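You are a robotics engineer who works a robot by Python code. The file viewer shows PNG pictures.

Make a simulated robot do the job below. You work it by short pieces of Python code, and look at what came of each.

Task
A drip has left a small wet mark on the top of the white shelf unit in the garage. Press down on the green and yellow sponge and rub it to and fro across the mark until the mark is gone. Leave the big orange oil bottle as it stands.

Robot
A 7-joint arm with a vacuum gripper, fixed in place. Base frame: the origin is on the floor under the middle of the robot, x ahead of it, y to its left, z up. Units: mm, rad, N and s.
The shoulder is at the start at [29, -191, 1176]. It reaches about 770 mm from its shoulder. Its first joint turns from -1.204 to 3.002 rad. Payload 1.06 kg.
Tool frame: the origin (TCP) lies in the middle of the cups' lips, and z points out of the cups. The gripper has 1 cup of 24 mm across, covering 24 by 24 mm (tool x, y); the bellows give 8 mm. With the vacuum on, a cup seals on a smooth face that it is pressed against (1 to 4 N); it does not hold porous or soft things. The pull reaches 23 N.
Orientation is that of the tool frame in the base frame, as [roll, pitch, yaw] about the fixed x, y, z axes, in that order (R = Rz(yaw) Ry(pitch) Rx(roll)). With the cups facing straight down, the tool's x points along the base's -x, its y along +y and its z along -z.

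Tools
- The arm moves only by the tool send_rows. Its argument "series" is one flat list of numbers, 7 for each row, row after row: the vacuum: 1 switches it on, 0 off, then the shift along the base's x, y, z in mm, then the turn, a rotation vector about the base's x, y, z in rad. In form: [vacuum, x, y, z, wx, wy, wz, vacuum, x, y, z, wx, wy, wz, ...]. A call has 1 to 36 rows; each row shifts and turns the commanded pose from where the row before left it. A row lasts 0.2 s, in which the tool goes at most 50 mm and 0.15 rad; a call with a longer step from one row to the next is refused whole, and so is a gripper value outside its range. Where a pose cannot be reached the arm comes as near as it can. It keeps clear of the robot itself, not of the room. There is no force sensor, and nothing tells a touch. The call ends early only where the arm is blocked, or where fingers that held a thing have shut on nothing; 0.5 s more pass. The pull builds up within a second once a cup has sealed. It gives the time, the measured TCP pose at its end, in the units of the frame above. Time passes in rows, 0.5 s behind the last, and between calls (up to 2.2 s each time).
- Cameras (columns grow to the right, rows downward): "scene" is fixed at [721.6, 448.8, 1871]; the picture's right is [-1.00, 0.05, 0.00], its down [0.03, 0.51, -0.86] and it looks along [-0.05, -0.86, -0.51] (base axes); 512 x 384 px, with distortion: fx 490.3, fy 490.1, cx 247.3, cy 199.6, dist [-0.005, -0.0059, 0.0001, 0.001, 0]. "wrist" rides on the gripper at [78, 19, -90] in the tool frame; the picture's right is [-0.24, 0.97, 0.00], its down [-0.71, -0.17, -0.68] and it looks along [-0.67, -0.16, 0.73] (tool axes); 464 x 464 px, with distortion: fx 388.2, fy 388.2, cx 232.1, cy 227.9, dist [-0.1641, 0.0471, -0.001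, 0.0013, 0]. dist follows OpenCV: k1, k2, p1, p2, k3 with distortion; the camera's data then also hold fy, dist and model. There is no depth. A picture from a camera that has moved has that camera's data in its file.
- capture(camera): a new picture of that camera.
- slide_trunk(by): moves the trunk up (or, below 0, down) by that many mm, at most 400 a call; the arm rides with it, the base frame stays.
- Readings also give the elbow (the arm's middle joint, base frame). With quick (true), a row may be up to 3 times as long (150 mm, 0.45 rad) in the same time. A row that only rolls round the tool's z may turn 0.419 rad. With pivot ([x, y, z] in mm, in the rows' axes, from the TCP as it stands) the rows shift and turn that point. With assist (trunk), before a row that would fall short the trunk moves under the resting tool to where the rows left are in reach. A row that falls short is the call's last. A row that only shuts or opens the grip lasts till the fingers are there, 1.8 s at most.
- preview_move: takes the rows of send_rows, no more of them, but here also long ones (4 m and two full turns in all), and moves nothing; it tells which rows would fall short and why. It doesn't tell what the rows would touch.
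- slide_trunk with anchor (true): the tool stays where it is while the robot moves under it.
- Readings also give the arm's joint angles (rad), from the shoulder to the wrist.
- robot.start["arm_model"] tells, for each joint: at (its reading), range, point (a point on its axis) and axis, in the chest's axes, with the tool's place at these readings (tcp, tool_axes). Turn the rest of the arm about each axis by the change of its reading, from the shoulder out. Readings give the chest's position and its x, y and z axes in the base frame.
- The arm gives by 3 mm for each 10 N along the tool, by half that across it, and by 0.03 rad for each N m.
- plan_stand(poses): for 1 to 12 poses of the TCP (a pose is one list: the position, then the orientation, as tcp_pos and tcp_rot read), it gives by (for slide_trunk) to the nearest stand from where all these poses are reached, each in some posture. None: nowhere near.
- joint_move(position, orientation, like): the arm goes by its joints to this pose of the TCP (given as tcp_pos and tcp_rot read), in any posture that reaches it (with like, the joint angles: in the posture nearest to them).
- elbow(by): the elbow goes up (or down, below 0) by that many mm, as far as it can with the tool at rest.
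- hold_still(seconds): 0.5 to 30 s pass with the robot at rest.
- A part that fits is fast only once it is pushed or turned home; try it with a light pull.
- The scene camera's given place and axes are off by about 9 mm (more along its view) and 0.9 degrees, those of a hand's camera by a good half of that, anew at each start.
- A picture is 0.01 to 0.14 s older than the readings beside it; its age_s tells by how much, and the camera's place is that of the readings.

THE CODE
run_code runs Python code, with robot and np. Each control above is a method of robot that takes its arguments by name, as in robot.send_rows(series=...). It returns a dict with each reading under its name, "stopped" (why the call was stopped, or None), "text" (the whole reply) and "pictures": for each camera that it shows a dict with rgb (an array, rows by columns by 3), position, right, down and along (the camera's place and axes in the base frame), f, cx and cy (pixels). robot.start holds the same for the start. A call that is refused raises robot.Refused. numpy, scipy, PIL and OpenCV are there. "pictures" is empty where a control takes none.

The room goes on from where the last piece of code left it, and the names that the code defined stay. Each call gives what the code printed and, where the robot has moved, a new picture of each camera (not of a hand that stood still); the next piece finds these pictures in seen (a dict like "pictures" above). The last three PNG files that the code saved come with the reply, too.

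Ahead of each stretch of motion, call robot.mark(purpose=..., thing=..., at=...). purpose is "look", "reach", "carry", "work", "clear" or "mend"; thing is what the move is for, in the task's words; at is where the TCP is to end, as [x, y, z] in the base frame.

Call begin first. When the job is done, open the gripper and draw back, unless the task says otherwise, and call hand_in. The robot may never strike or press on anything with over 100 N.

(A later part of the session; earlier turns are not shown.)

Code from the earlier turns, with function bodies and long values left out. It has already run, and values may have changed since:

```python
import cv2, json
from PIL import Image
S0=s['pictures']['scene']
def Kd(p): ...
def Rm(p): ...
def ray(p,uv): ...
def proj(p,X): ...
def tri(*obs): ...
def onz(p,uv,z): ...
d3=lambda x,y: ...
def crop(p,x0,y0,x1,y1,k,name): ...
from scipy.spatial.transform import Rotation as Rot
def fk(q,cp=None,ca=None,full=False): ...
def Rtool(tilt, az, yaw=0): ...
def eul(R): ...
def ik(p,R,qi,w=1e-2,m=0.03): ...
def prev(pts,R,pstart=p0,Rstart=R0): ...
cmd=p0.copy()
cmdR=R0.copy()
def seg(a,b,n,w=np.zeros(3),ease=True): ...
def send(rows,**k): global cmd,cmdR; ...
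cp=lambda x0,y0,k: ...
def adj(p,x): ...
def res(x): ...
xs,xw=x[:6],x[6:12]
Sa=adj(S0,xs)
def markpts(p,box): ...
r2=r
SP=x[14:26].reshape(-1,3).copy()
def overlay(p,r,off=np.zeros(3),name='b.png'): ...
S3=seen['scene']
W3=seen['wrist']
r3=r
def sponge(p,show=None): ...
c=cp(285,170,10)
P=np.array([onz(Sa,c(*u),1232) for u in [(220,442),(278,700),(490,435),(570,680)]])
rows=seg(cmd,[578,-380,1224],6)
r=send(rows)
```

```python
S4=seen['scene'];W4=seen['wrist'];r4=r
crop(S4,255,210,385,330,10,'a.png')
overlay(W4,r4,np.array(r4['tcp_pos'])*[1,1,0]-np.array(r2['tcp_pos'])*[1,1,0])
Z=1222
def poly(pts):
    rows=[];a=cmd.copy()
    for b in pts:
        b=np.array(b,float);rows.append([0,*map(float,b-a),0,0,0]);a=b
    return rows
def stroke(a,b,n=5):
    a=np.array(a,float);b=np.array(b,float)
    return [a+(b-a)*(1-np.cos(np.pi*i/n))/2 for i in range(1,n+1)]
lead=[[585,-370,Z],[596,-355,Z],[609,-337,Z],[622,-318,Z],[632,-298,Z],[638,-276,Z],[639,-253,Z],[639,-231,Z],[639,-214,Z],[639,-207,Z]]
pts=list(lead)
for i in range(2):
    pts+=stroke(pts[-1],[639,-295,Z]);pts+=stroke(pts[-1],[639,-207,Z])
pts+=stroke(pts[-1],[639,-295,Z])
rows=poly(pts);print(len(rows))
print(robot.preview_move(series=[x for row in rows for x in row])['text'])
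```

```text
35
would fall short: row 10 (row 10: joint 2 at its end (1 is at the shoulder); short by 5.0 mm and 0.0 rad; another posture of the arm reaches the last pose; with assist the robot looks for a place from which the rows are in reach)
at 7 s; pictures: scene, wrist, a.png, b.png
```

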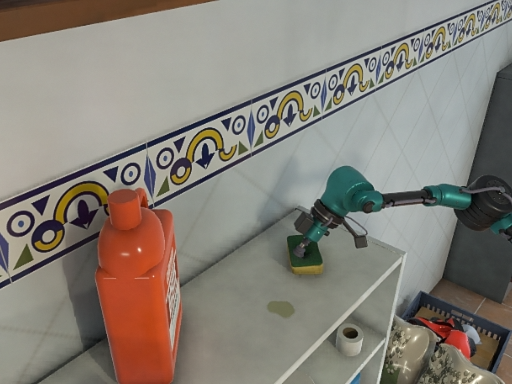

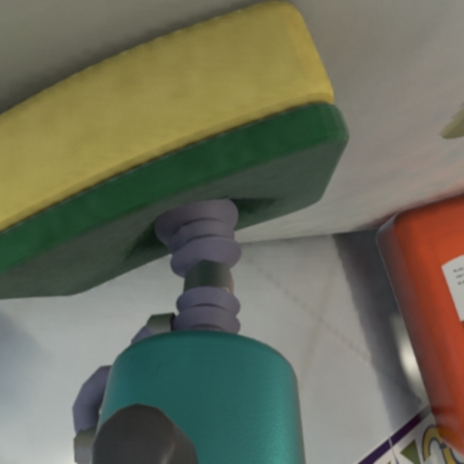

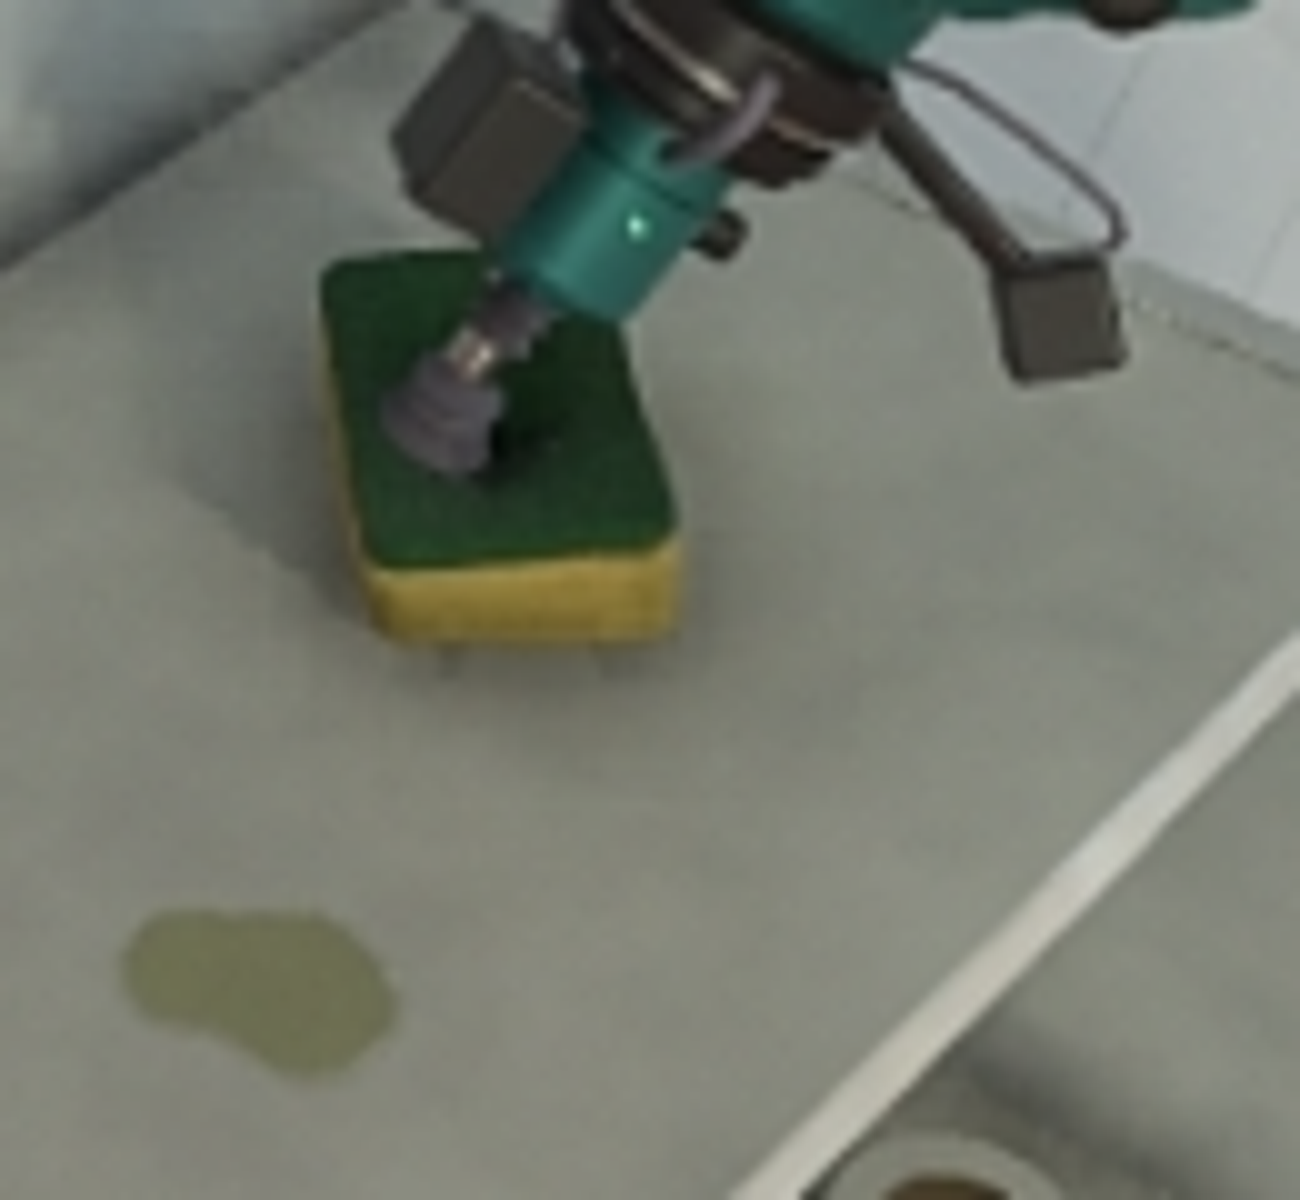

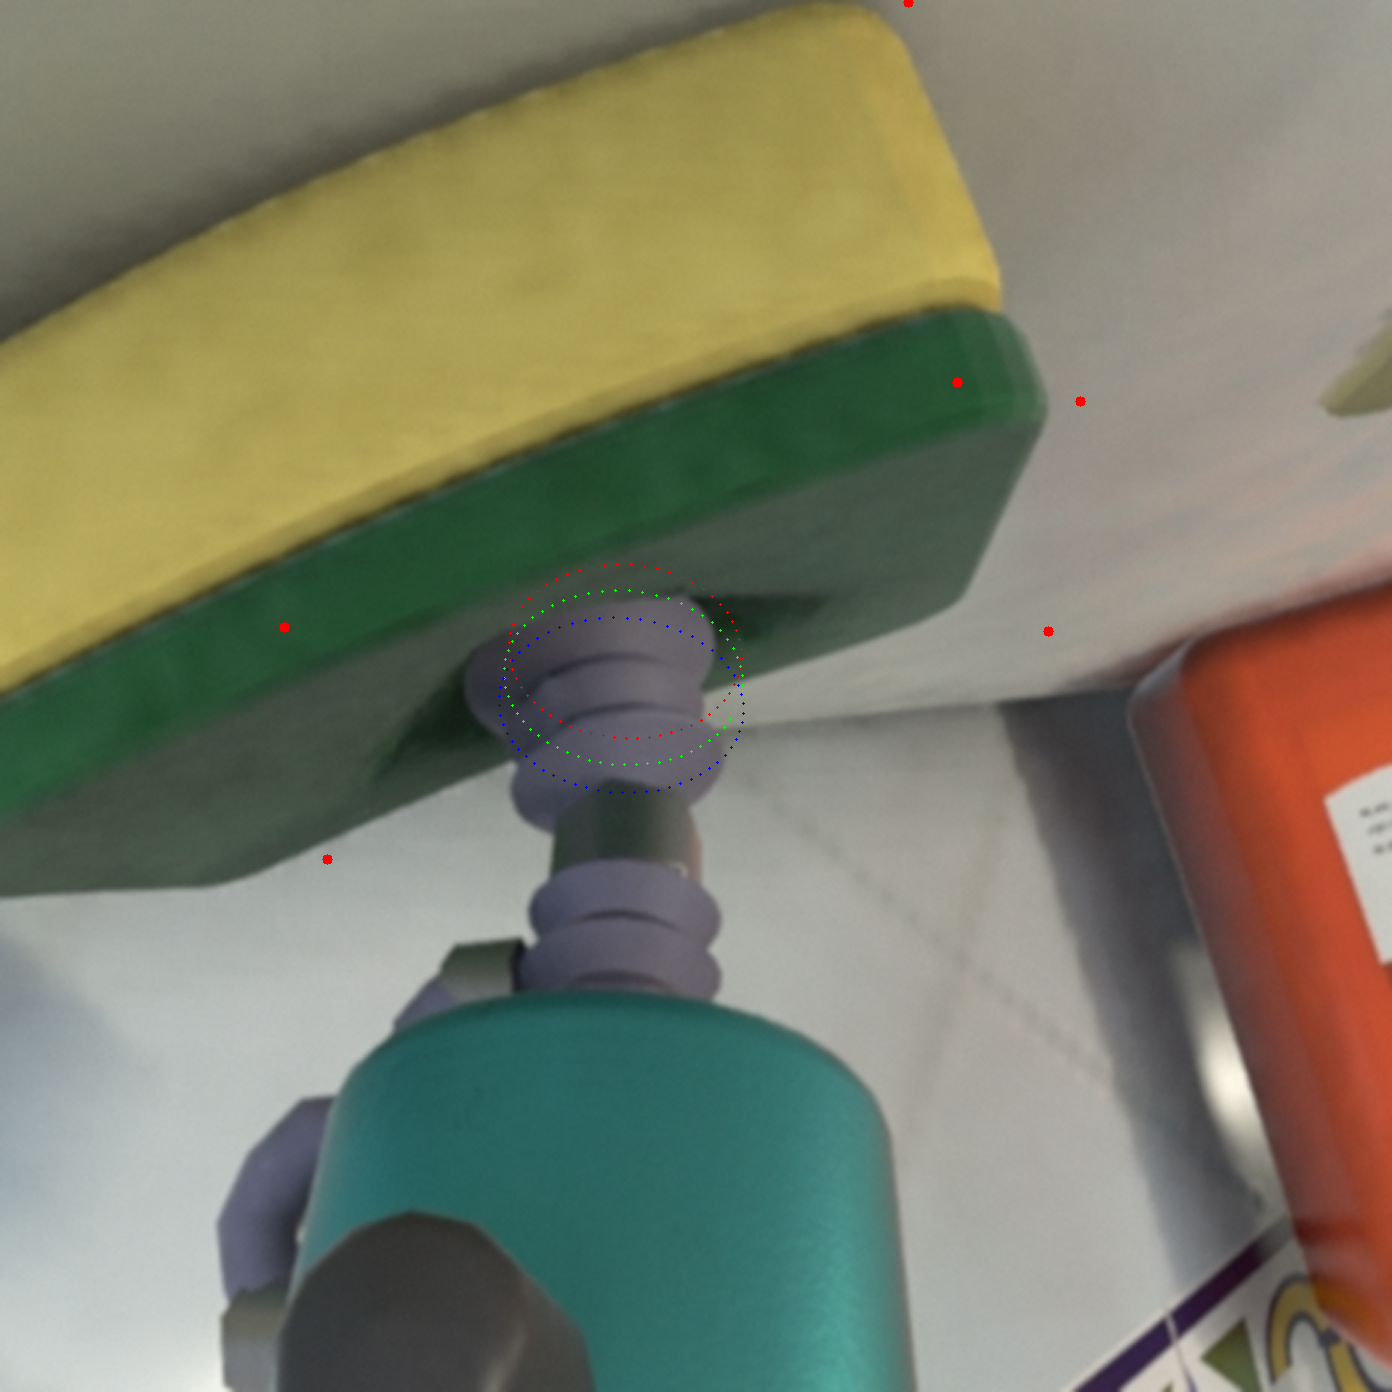

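```python
lead=[[585,-370,Z],[596,-355,Z],[609,-337,Z],[622,-318,Z],[632,-298,Z],[637,-276,Z],[638,-253,Z],[638,-232,Z],[637,-216,Z],[637,-210,Z]]
pts=list(lead)
for e in ([641,-295,Z],[637,-210,Z],[630,-295,Z],[631,-210,Z]): pts+=stroke(pts[-1],e)
pts+=stroke(pts[-1],[635,-338,Z],6)
rows=poly(pts)
w=Rot.from_matrix(Rtool(0.65,0.25)@cmdR.T).as_rotvec()
for i in range(6): rows[i][4:]=list(map(float,w/6))
t=robot.preview_move(series=[x for row in rows for x in row])['text'];print(len(rows),t)
if 'every row' in t:
    robot.mark(purpose='work',thing='wet mark, rubbed with the sponge',at=[635,-338,1222])
    r=send(rows)
```

```text
36 every row is in reach
clock: 14.9
tcp_pos: [634.4, -335.4, 1224.8]
tcp_rot: [2.95, 0.628, 3.078]
joint angles: [-0.78, 2.426, 1.288, 1.063, 1.829, -1.169, 0.335]
elbow: [244.9, -366.2, 1290.7]
joints allow a turn about the tool's z of: [2.793, -3.316]
trunk travel left (down, up): [-460.0, 32.0]
chest position: [10.2, 1.8, 1180.3]
chest axes: [[0.9645, -0.0002, -0.264], [0.0, 1.0, -0.0005], [0.264, 0.0005, 0.9645]]
cmd [ 635. -338. 1222.] diff [-0.6  2.6  2.8] rot [ 0.005 -0.002  0.   ]
at 15 s; pictures: scene, wrist
```

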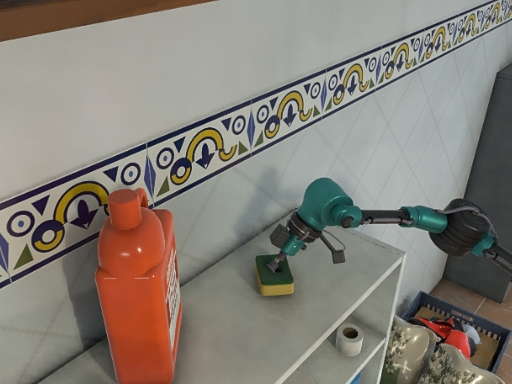

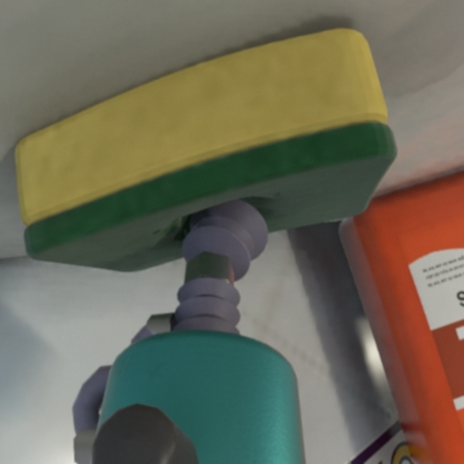

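```python
S5=seen['scene'];W5=seen['wrist'];r5=r
ims=[S5['rgb'].astype(float)]+[robot.capture(camera='scene')['pictures']['scene']['rgb'].astype(float) for _ in range(3)]
avg=np.mean(ims,0)
def cmpimg(avg,name):
    A=S0['rgb'][250:345,235:325].astype(float);B=avg[250:345,235:325]
    top=np.hstack([A,B]);ch=top[...,1]-top[...,2]
    bot=np.clip((top-np.median(B,(0,1)))*5+128,0,255)
    Image.fromarray(np.vstack([top,bot]).astype(np.uint8)).resize((180*7,190*7),Image.BICUBIC).save(name)
cmpimg(avg,'a.png')
m=np.zeros(avg.shape[:2],bool);i0=S0['rgb'].astype(int);m[295:323,260:302]=(i0[...,1]-i0[...,2])[295:323,260:302]>20
ch=avg[...,1]-avg[...,2];ring=cv2.dilate(m.astype(np.uint8),np.ones((7,7)))>0;ring&=~m
print((i0[...,1]-i0[...,2])[m].mean(),ch[m].mean(),ch[m].max(),ch[ring].mean(),ch[ring].max())
crop(W5,0,0,464,300,3,'b.png')
```

```text
27.98738170347003 12.380914826498422 13.25 12.30267558528428 13.5
at 15 s; pictures: a.png, b.png
```

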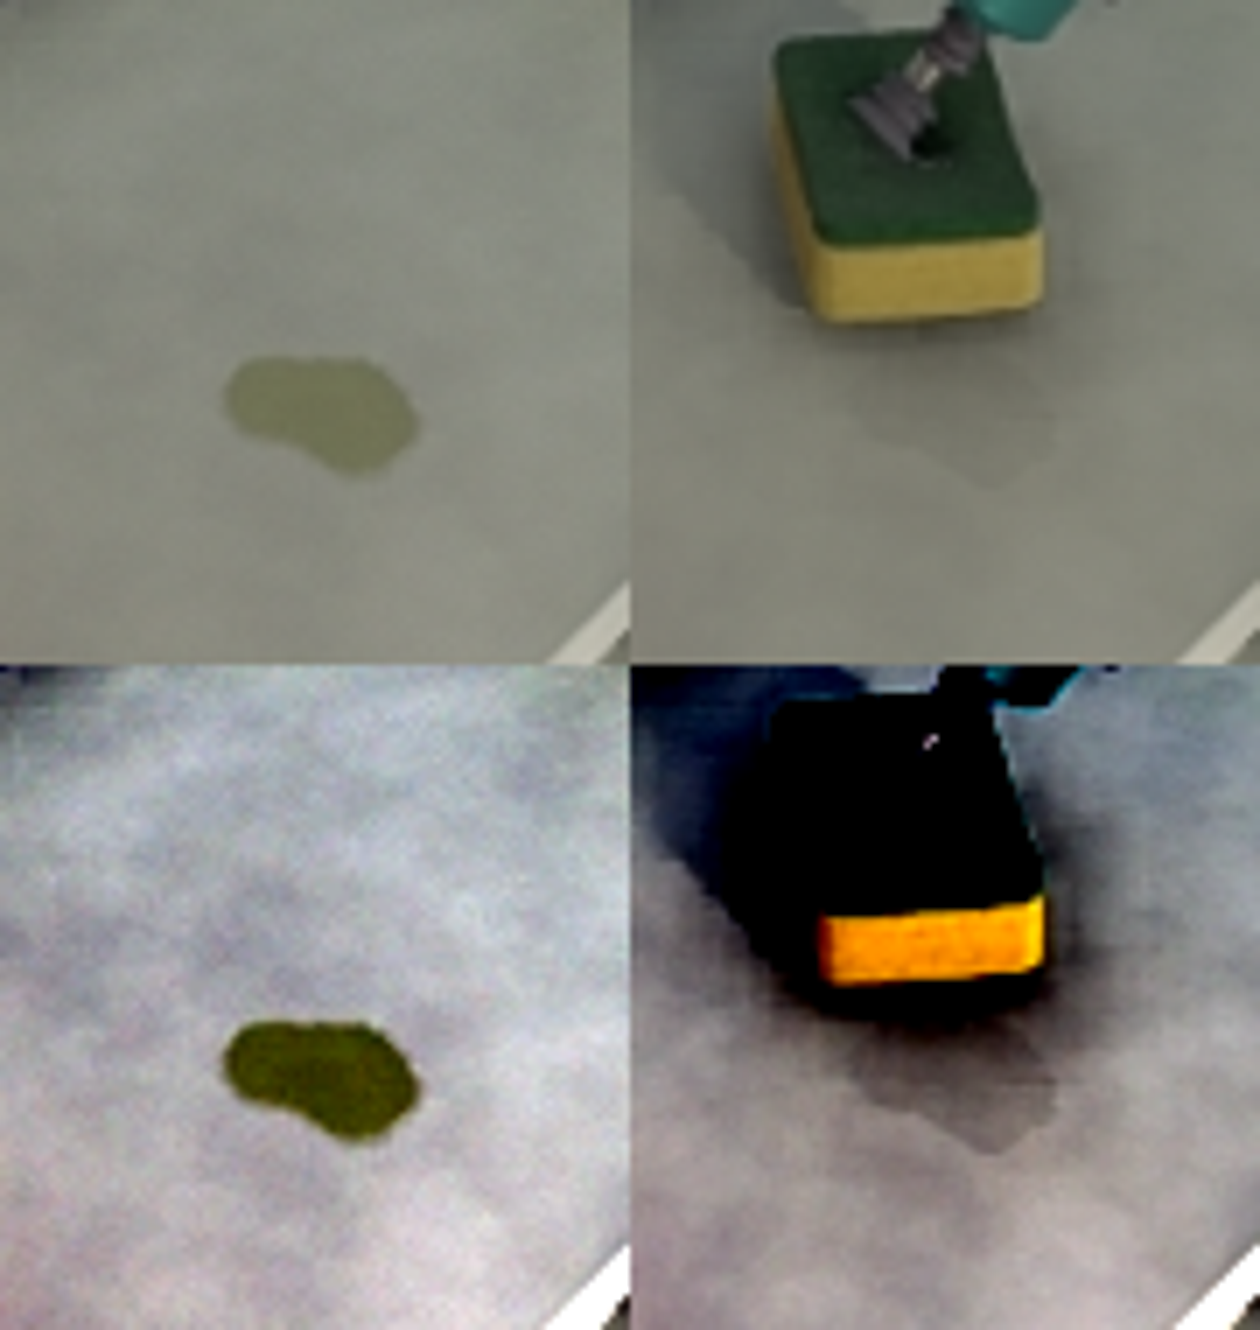

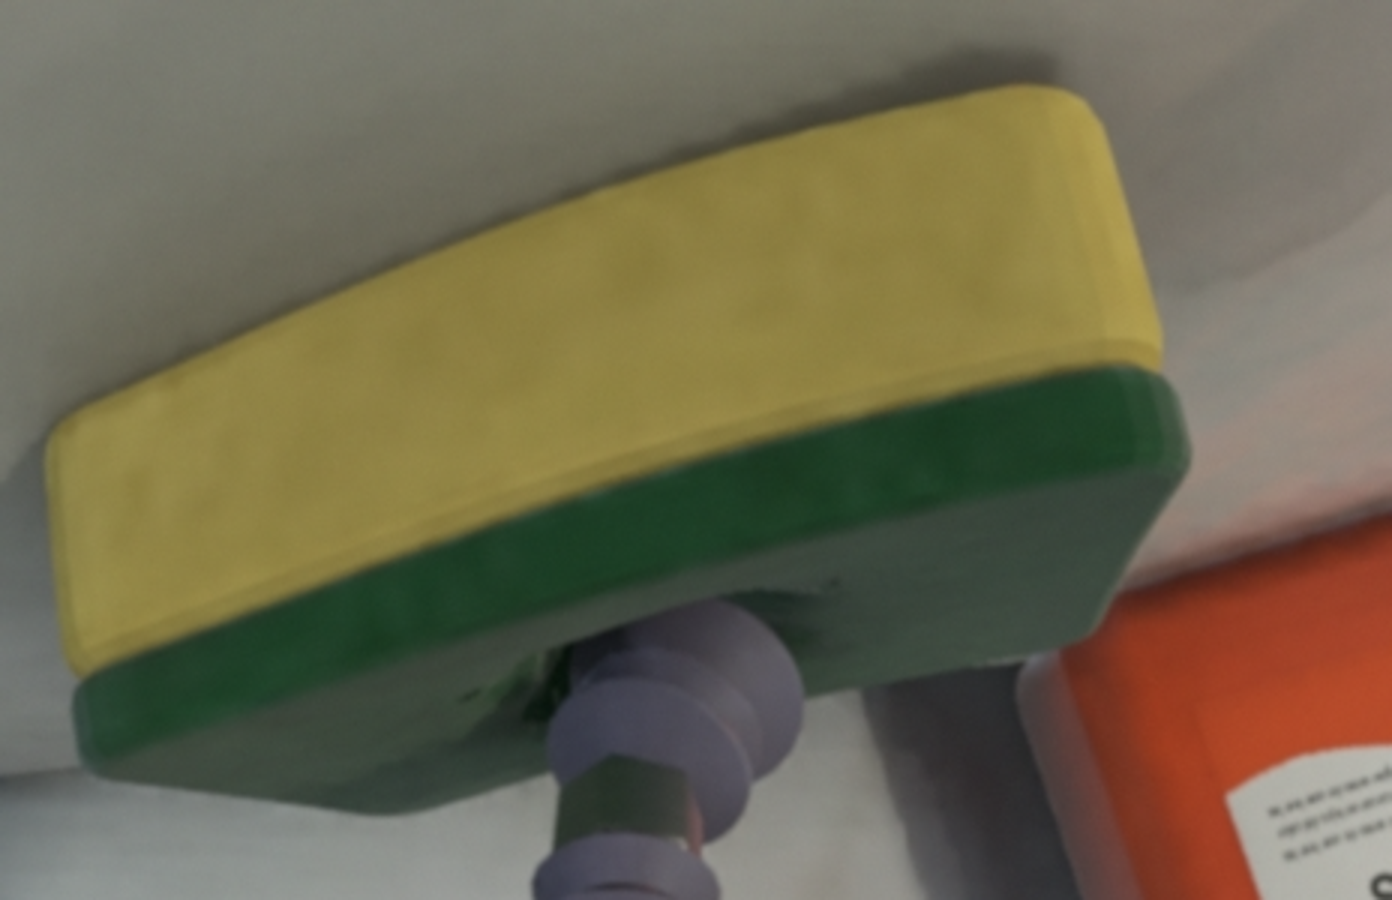

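```python
def grab(cam='scene',n=4): return np.mean([robot.capture(camera=cam)['pictures'][cam]['rgb'].astype(float) for _ in range(n)],0)
m8=m.astype(np.uint8)
inn=m&~(cv2.erode(m8,np.ones((5,5)))>0);out=(cv2.dilate(m8,np.ones((9,9)))>0)&~(cv2.dilate(m8,np.ones((5,5)))>0)
inn[:309]=False;out[:310]=False
def con(a): g=a.mean(2);return round(g[inn].mean()-g[out].mean(),2)
wa=grab('wrist')
print('before',con(S0['rgb'].astype(float)),'now',con(avg))
r=robot.hold_still(seconds=5);print(r['clock'],r['tcp_pos'])
avg2=grab();wb=grab('wrist');print(con(avg2))
cmpimg(avg2,'a.png')
im=np.hstack([wa[0:170,330:464],wb[0:170,330:464]]);im=np.clip((im-np.median(im,(0,1)))*4+128,0,255)
Image.fromarray(im.astype(np.uint8)).resize((268*5,170*5),Image.BICUBIC).save('b.png')
```

```text
before -27.54 now -7.8
19.9 [634.6, -335.7, 1224.4]
-6.08
at 20 s; pictures: scene, wrist, a.png, b.png
```

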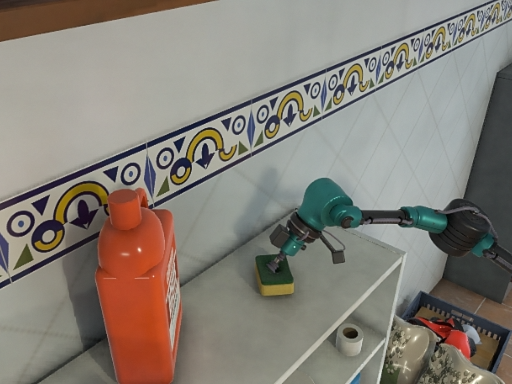

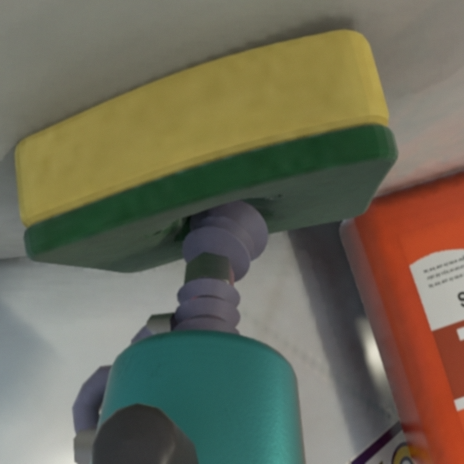

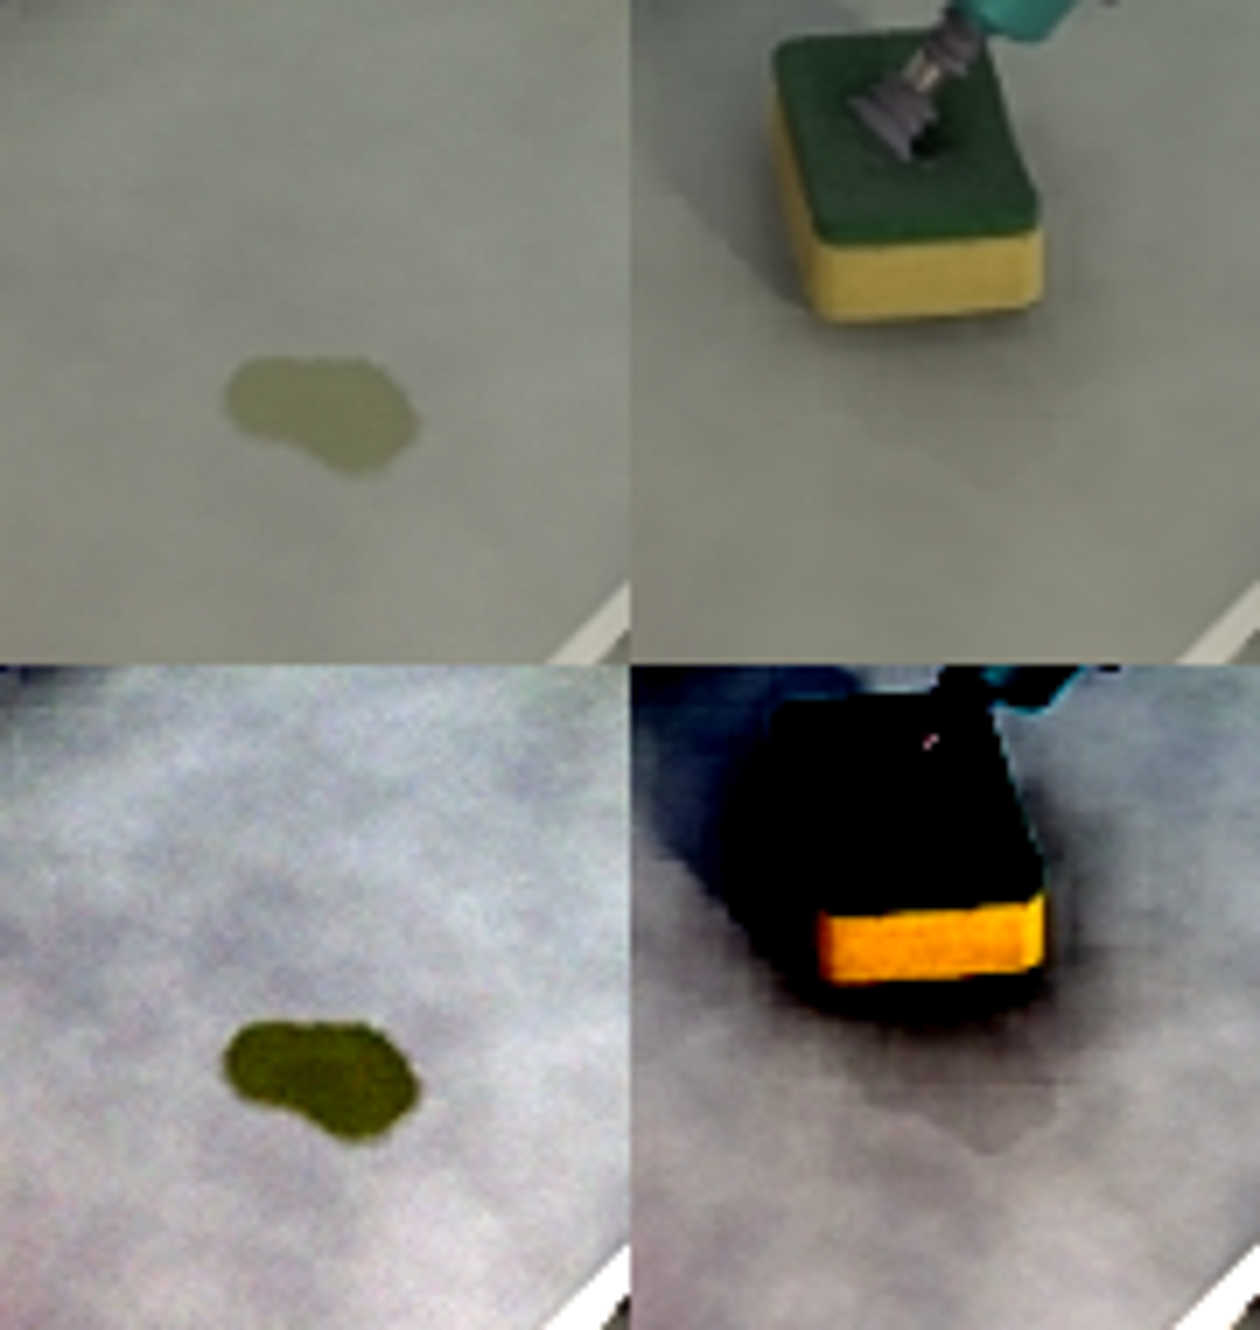

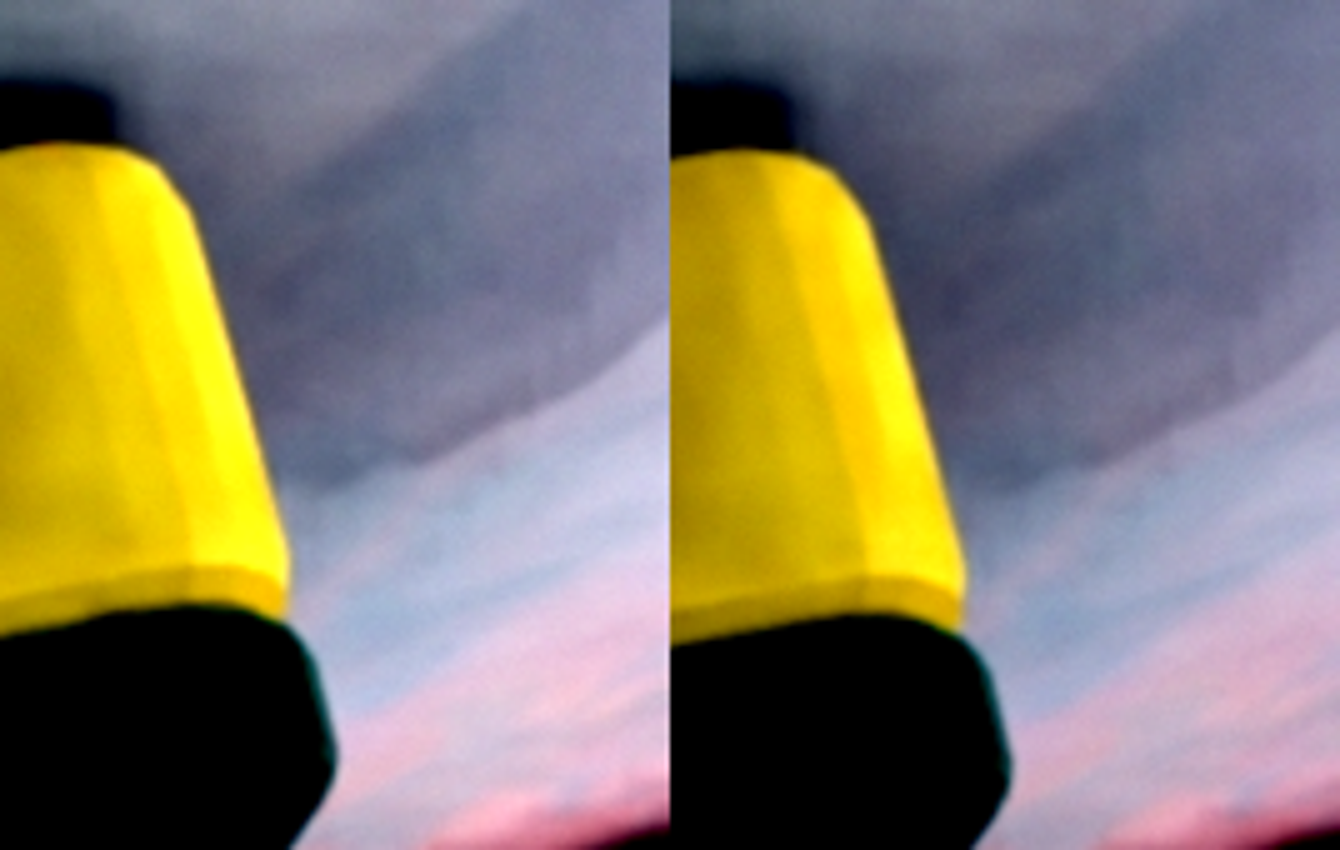

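```python
b=[507,-487,1222]
rows=seg(cmd,b,9)
t=robot.preview_move(series=[x for row in rows for x in row])['text'];print(t)
if 'every row' in t:
    robot.mark(purpose='carry',thing='green and yellow sponge',at=b)
    r=send(rows)
```

```text
every row is in reach
clock: 22.1
tcp_pos: [508.1, -484.4, 1223.8]
tcp_rot: [2.954, 0.63, 3.082]
joint angles: [-0.614, 1.937, 1.297, 1.351, 1.794, -1.339, 0.152]
elbow: [135.3, -464.1, 1255.5]
joints allow a turn about the tool's z of: [2.793, -3.142]
trunk travel left (down, up): [-460.0, 32.0]
chest position: [8.8, 1.8, 1180.2]
chest axes: [[0.9658, -0.0002, -0.2595], [0.0, 1.0, -0.0006], [0.2595, 0.0006, 0.9658]]
cmd [ 507. -487. 1222.] diff [1.1 2.6 1.8] rot [ 0.001 -0.004  0.002]
at 22 s; pictures: scene, wrist
```

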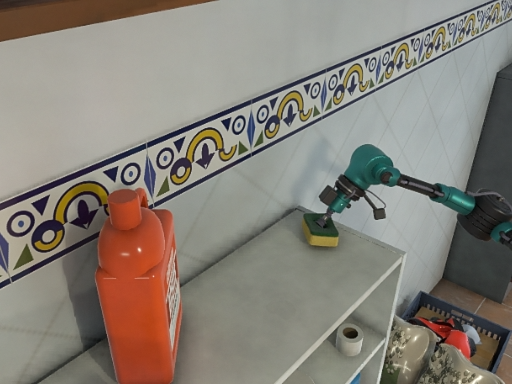

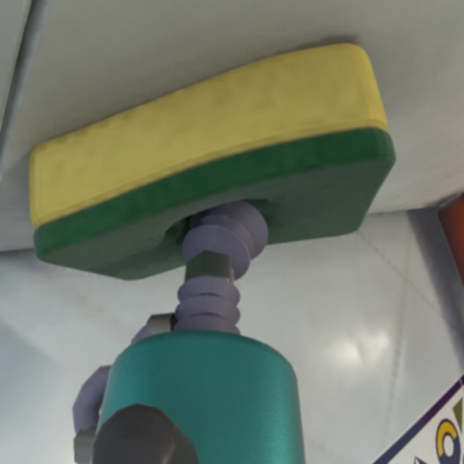

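```python
pts=[[506,-487,1229],[504,-487,1242],[499,-485,1263],[488,-479,1291],[473,-470,1318],[459,-462,1336],[452,-458,1343]]
rows=poly(pts)
t=robot.preview_move(series=[x for row in rows for x in row])['text'];print(t)
if 'every row' in t:
    robot.mark(purpose='clear',thing='green and yellow sponge',at=pts[-1])
    r=send(rows)
    avg3=grab();print(con(avg3));ch=avg3[...,1]-avg3[...,2];print(ch[m].mean(),ch[m].max(),ch[ring].mean())
    cmpimg(avg3,'a.png')
    im=np.vstack([S0['rgb'][180:384,80:420],avg3[180:384,80:420].astype(np.uint8)]);Image.fromarray(im).resize((340*4,408*4),Image.BICUBIC).save('b.png')
    for a in (S0['rgb'].astype(float),avg3):
        g=((a[...,1]-a[...,0])>15)&(a[...,0]<75);g[:200]=0;g[260:]=0;g[:,:290]=0;g[:,355:]=0
        P=np.array([onz(Sa,(u,v),1231) for v,u in zip(*np.nonzero(g))]);e=np.linalg.eigh(np.cov(P[:,:2].T))[1][:,1]
        print(P.mean(0).round(),np.degrees(np.arctan(e[0]/e[1])).round())
```

```text
every row is in reach
clock: 23.8
tcp_pos: [454.5, -456.1, 1343.3]
tcp_rot: [2.953, 0.628, 3.078]
joint angles: [-0.393, 2.021, 1.398, 1.318, 1.817, -1.649, 0.258]
elbow: [128.7, -453.0, 1297.2]
joints allow a turn about the tool's z of: [2.793, -3.142]
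trunk travel left (down, up): [-460.0, 32.0]
chest position: [9.3, 0.7, 1180.7]
chest axes: [[0.9659, 0.0, -0.2588], [0.0, 1.0, 0.0], [0.2588, 0.0, 0.9659]]
cmd [ 452. -458. 1343.] diff [2.5 1.9 0.3] rot [ 0.002 -0.002 -0.002]
-3.17
11.211356466876971 12.25 11.008361204013378
[ 480. -498. 1231.] -6.0
[ 501. -481. 1231.] -3.0
at 24 s; pictures: scene, wrist, a.png, b.png
```

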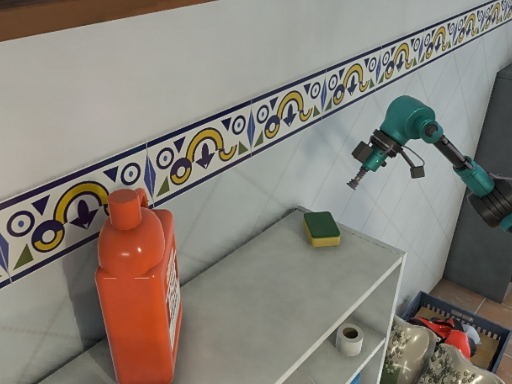

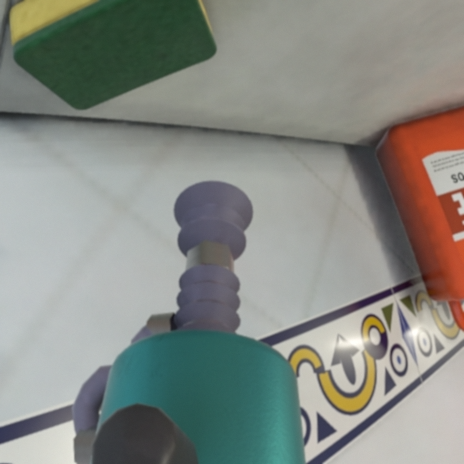

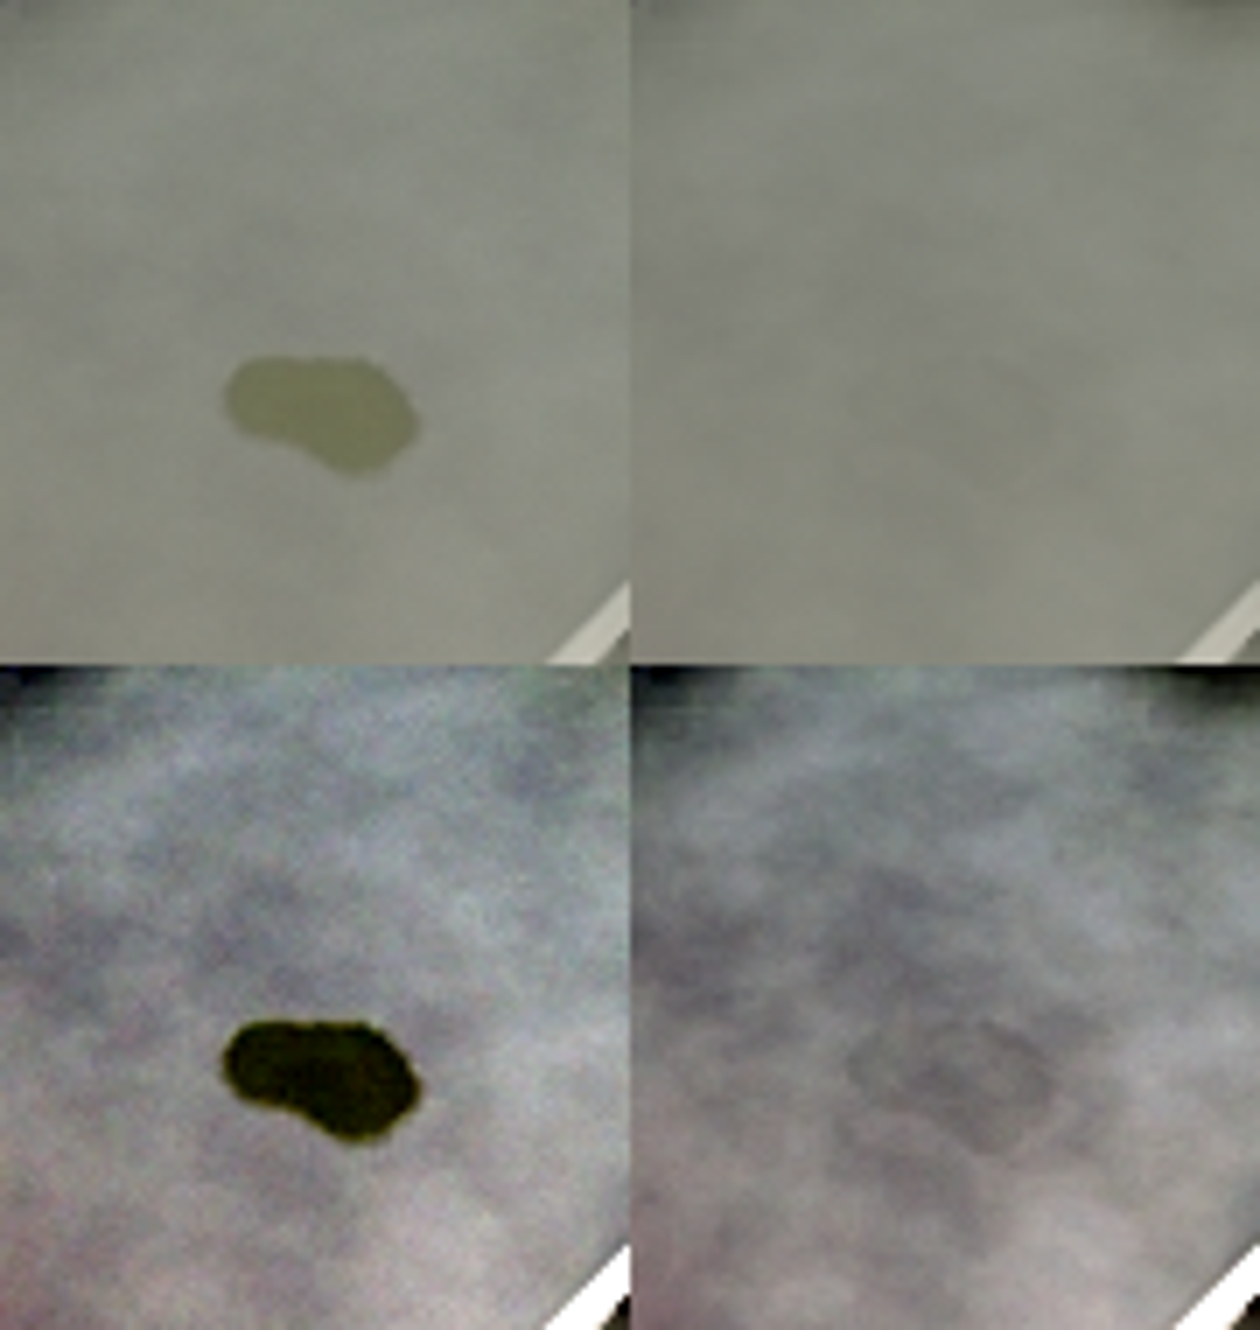

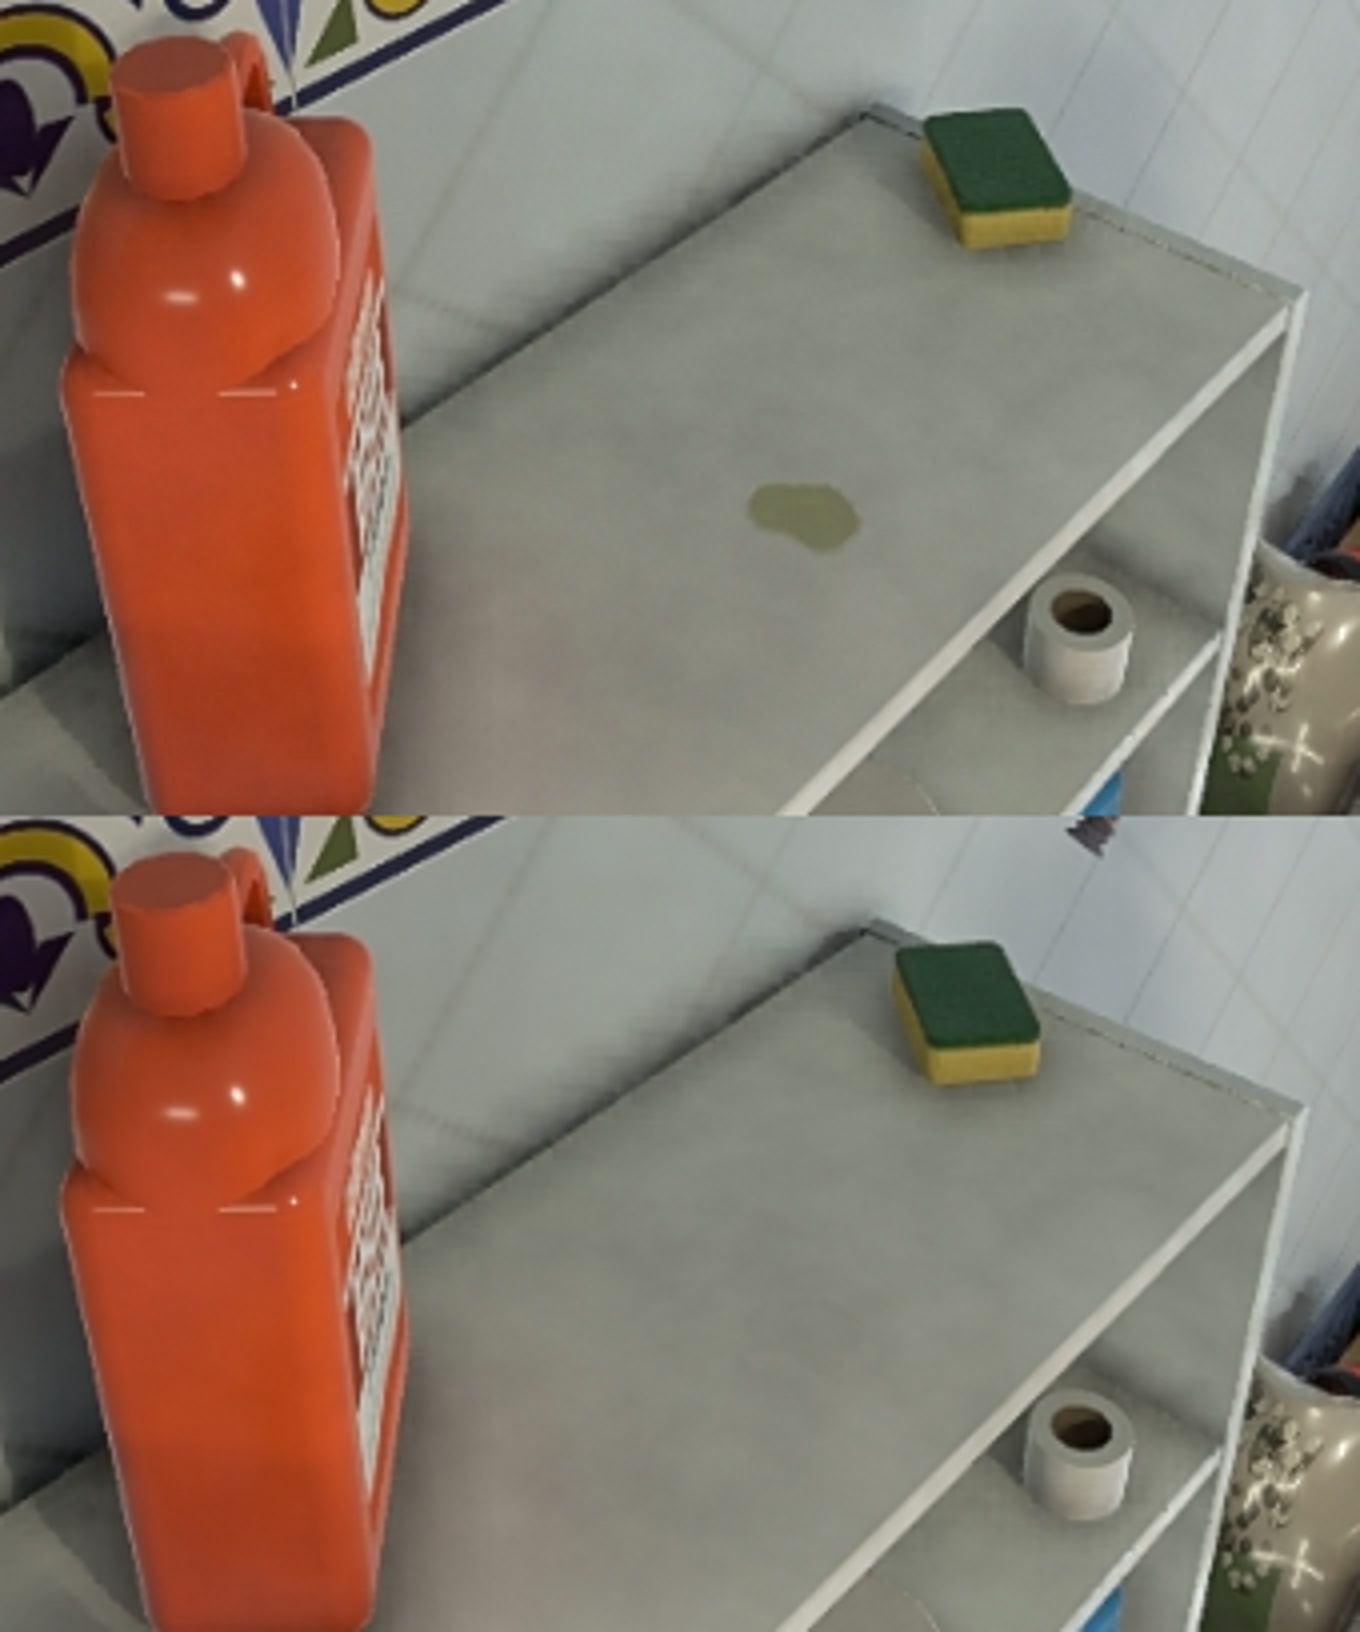

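```python
robot.hold_still(seconds=12)
avg4=grab();print(con(avg4));cmpimg(avg4,'a.png')
```

```text
-0.67
at 36 s; pictures: scene, wrist, a.png
```

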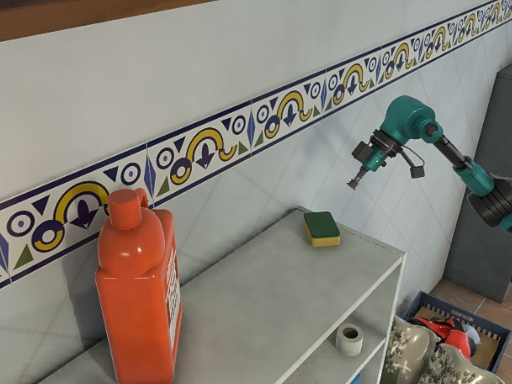

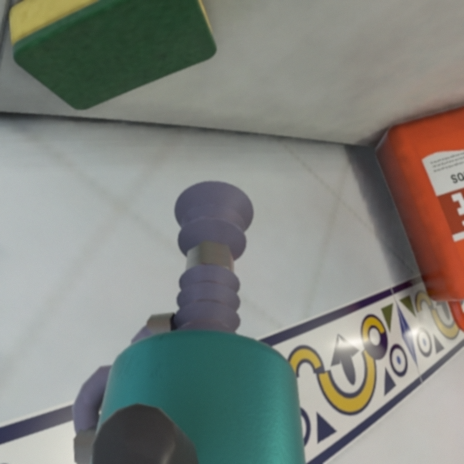

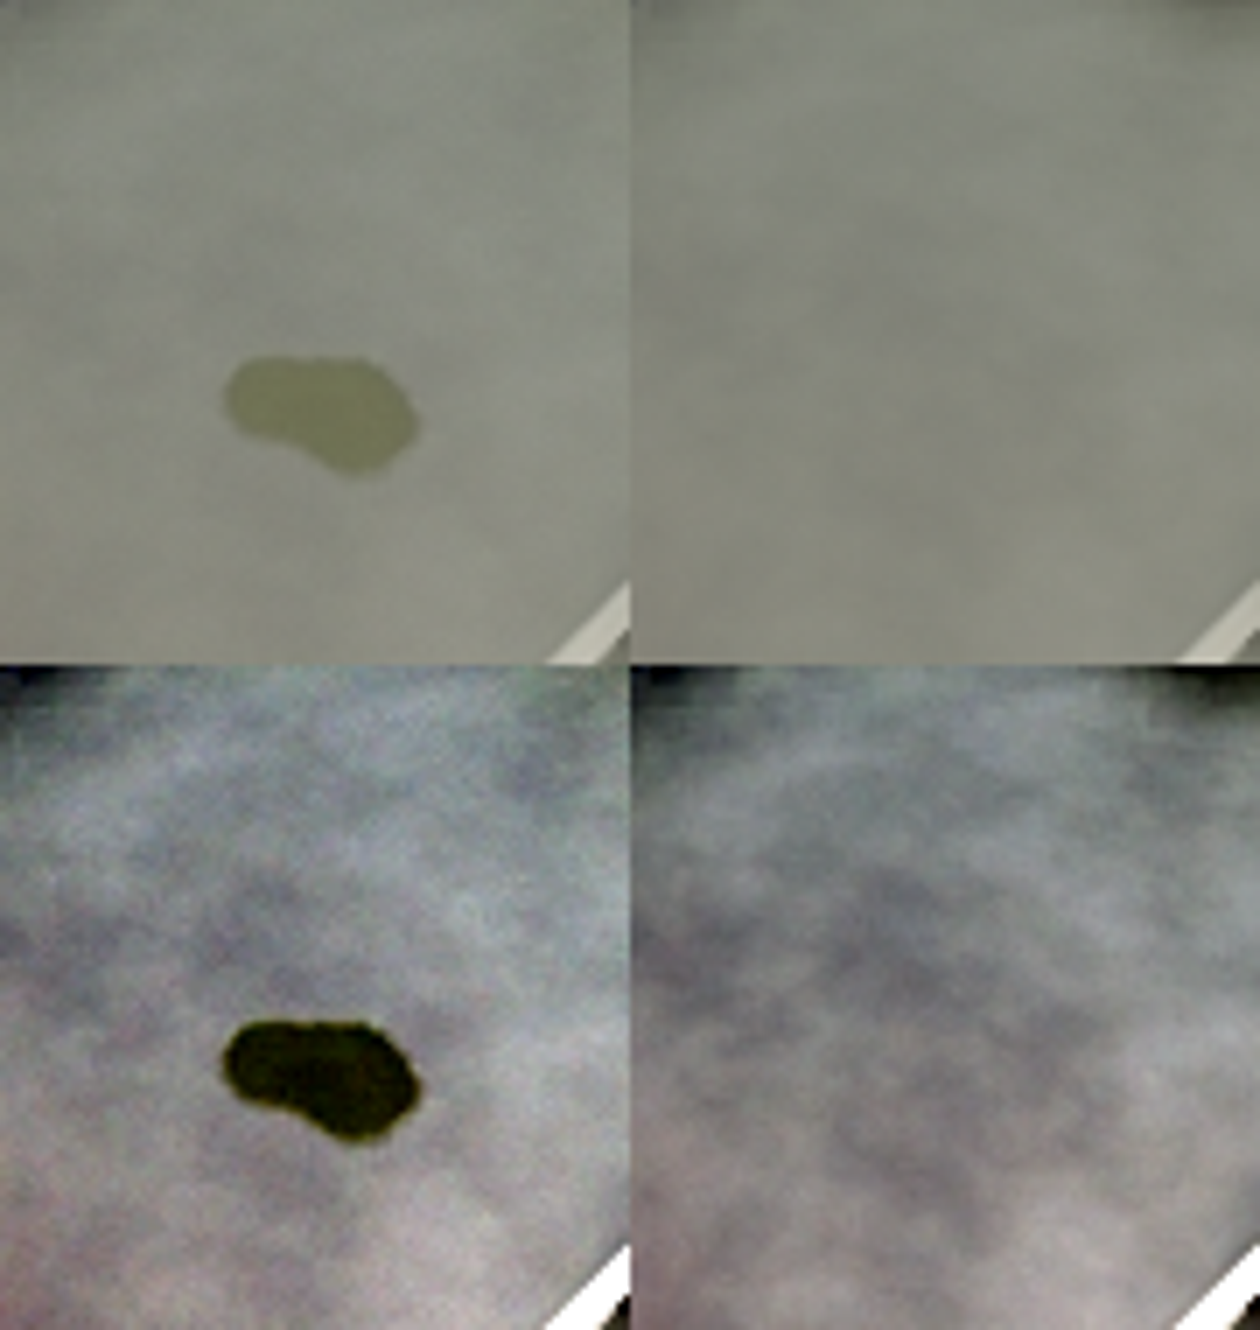

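Request:
hand_in()

```text
Handed in.
```

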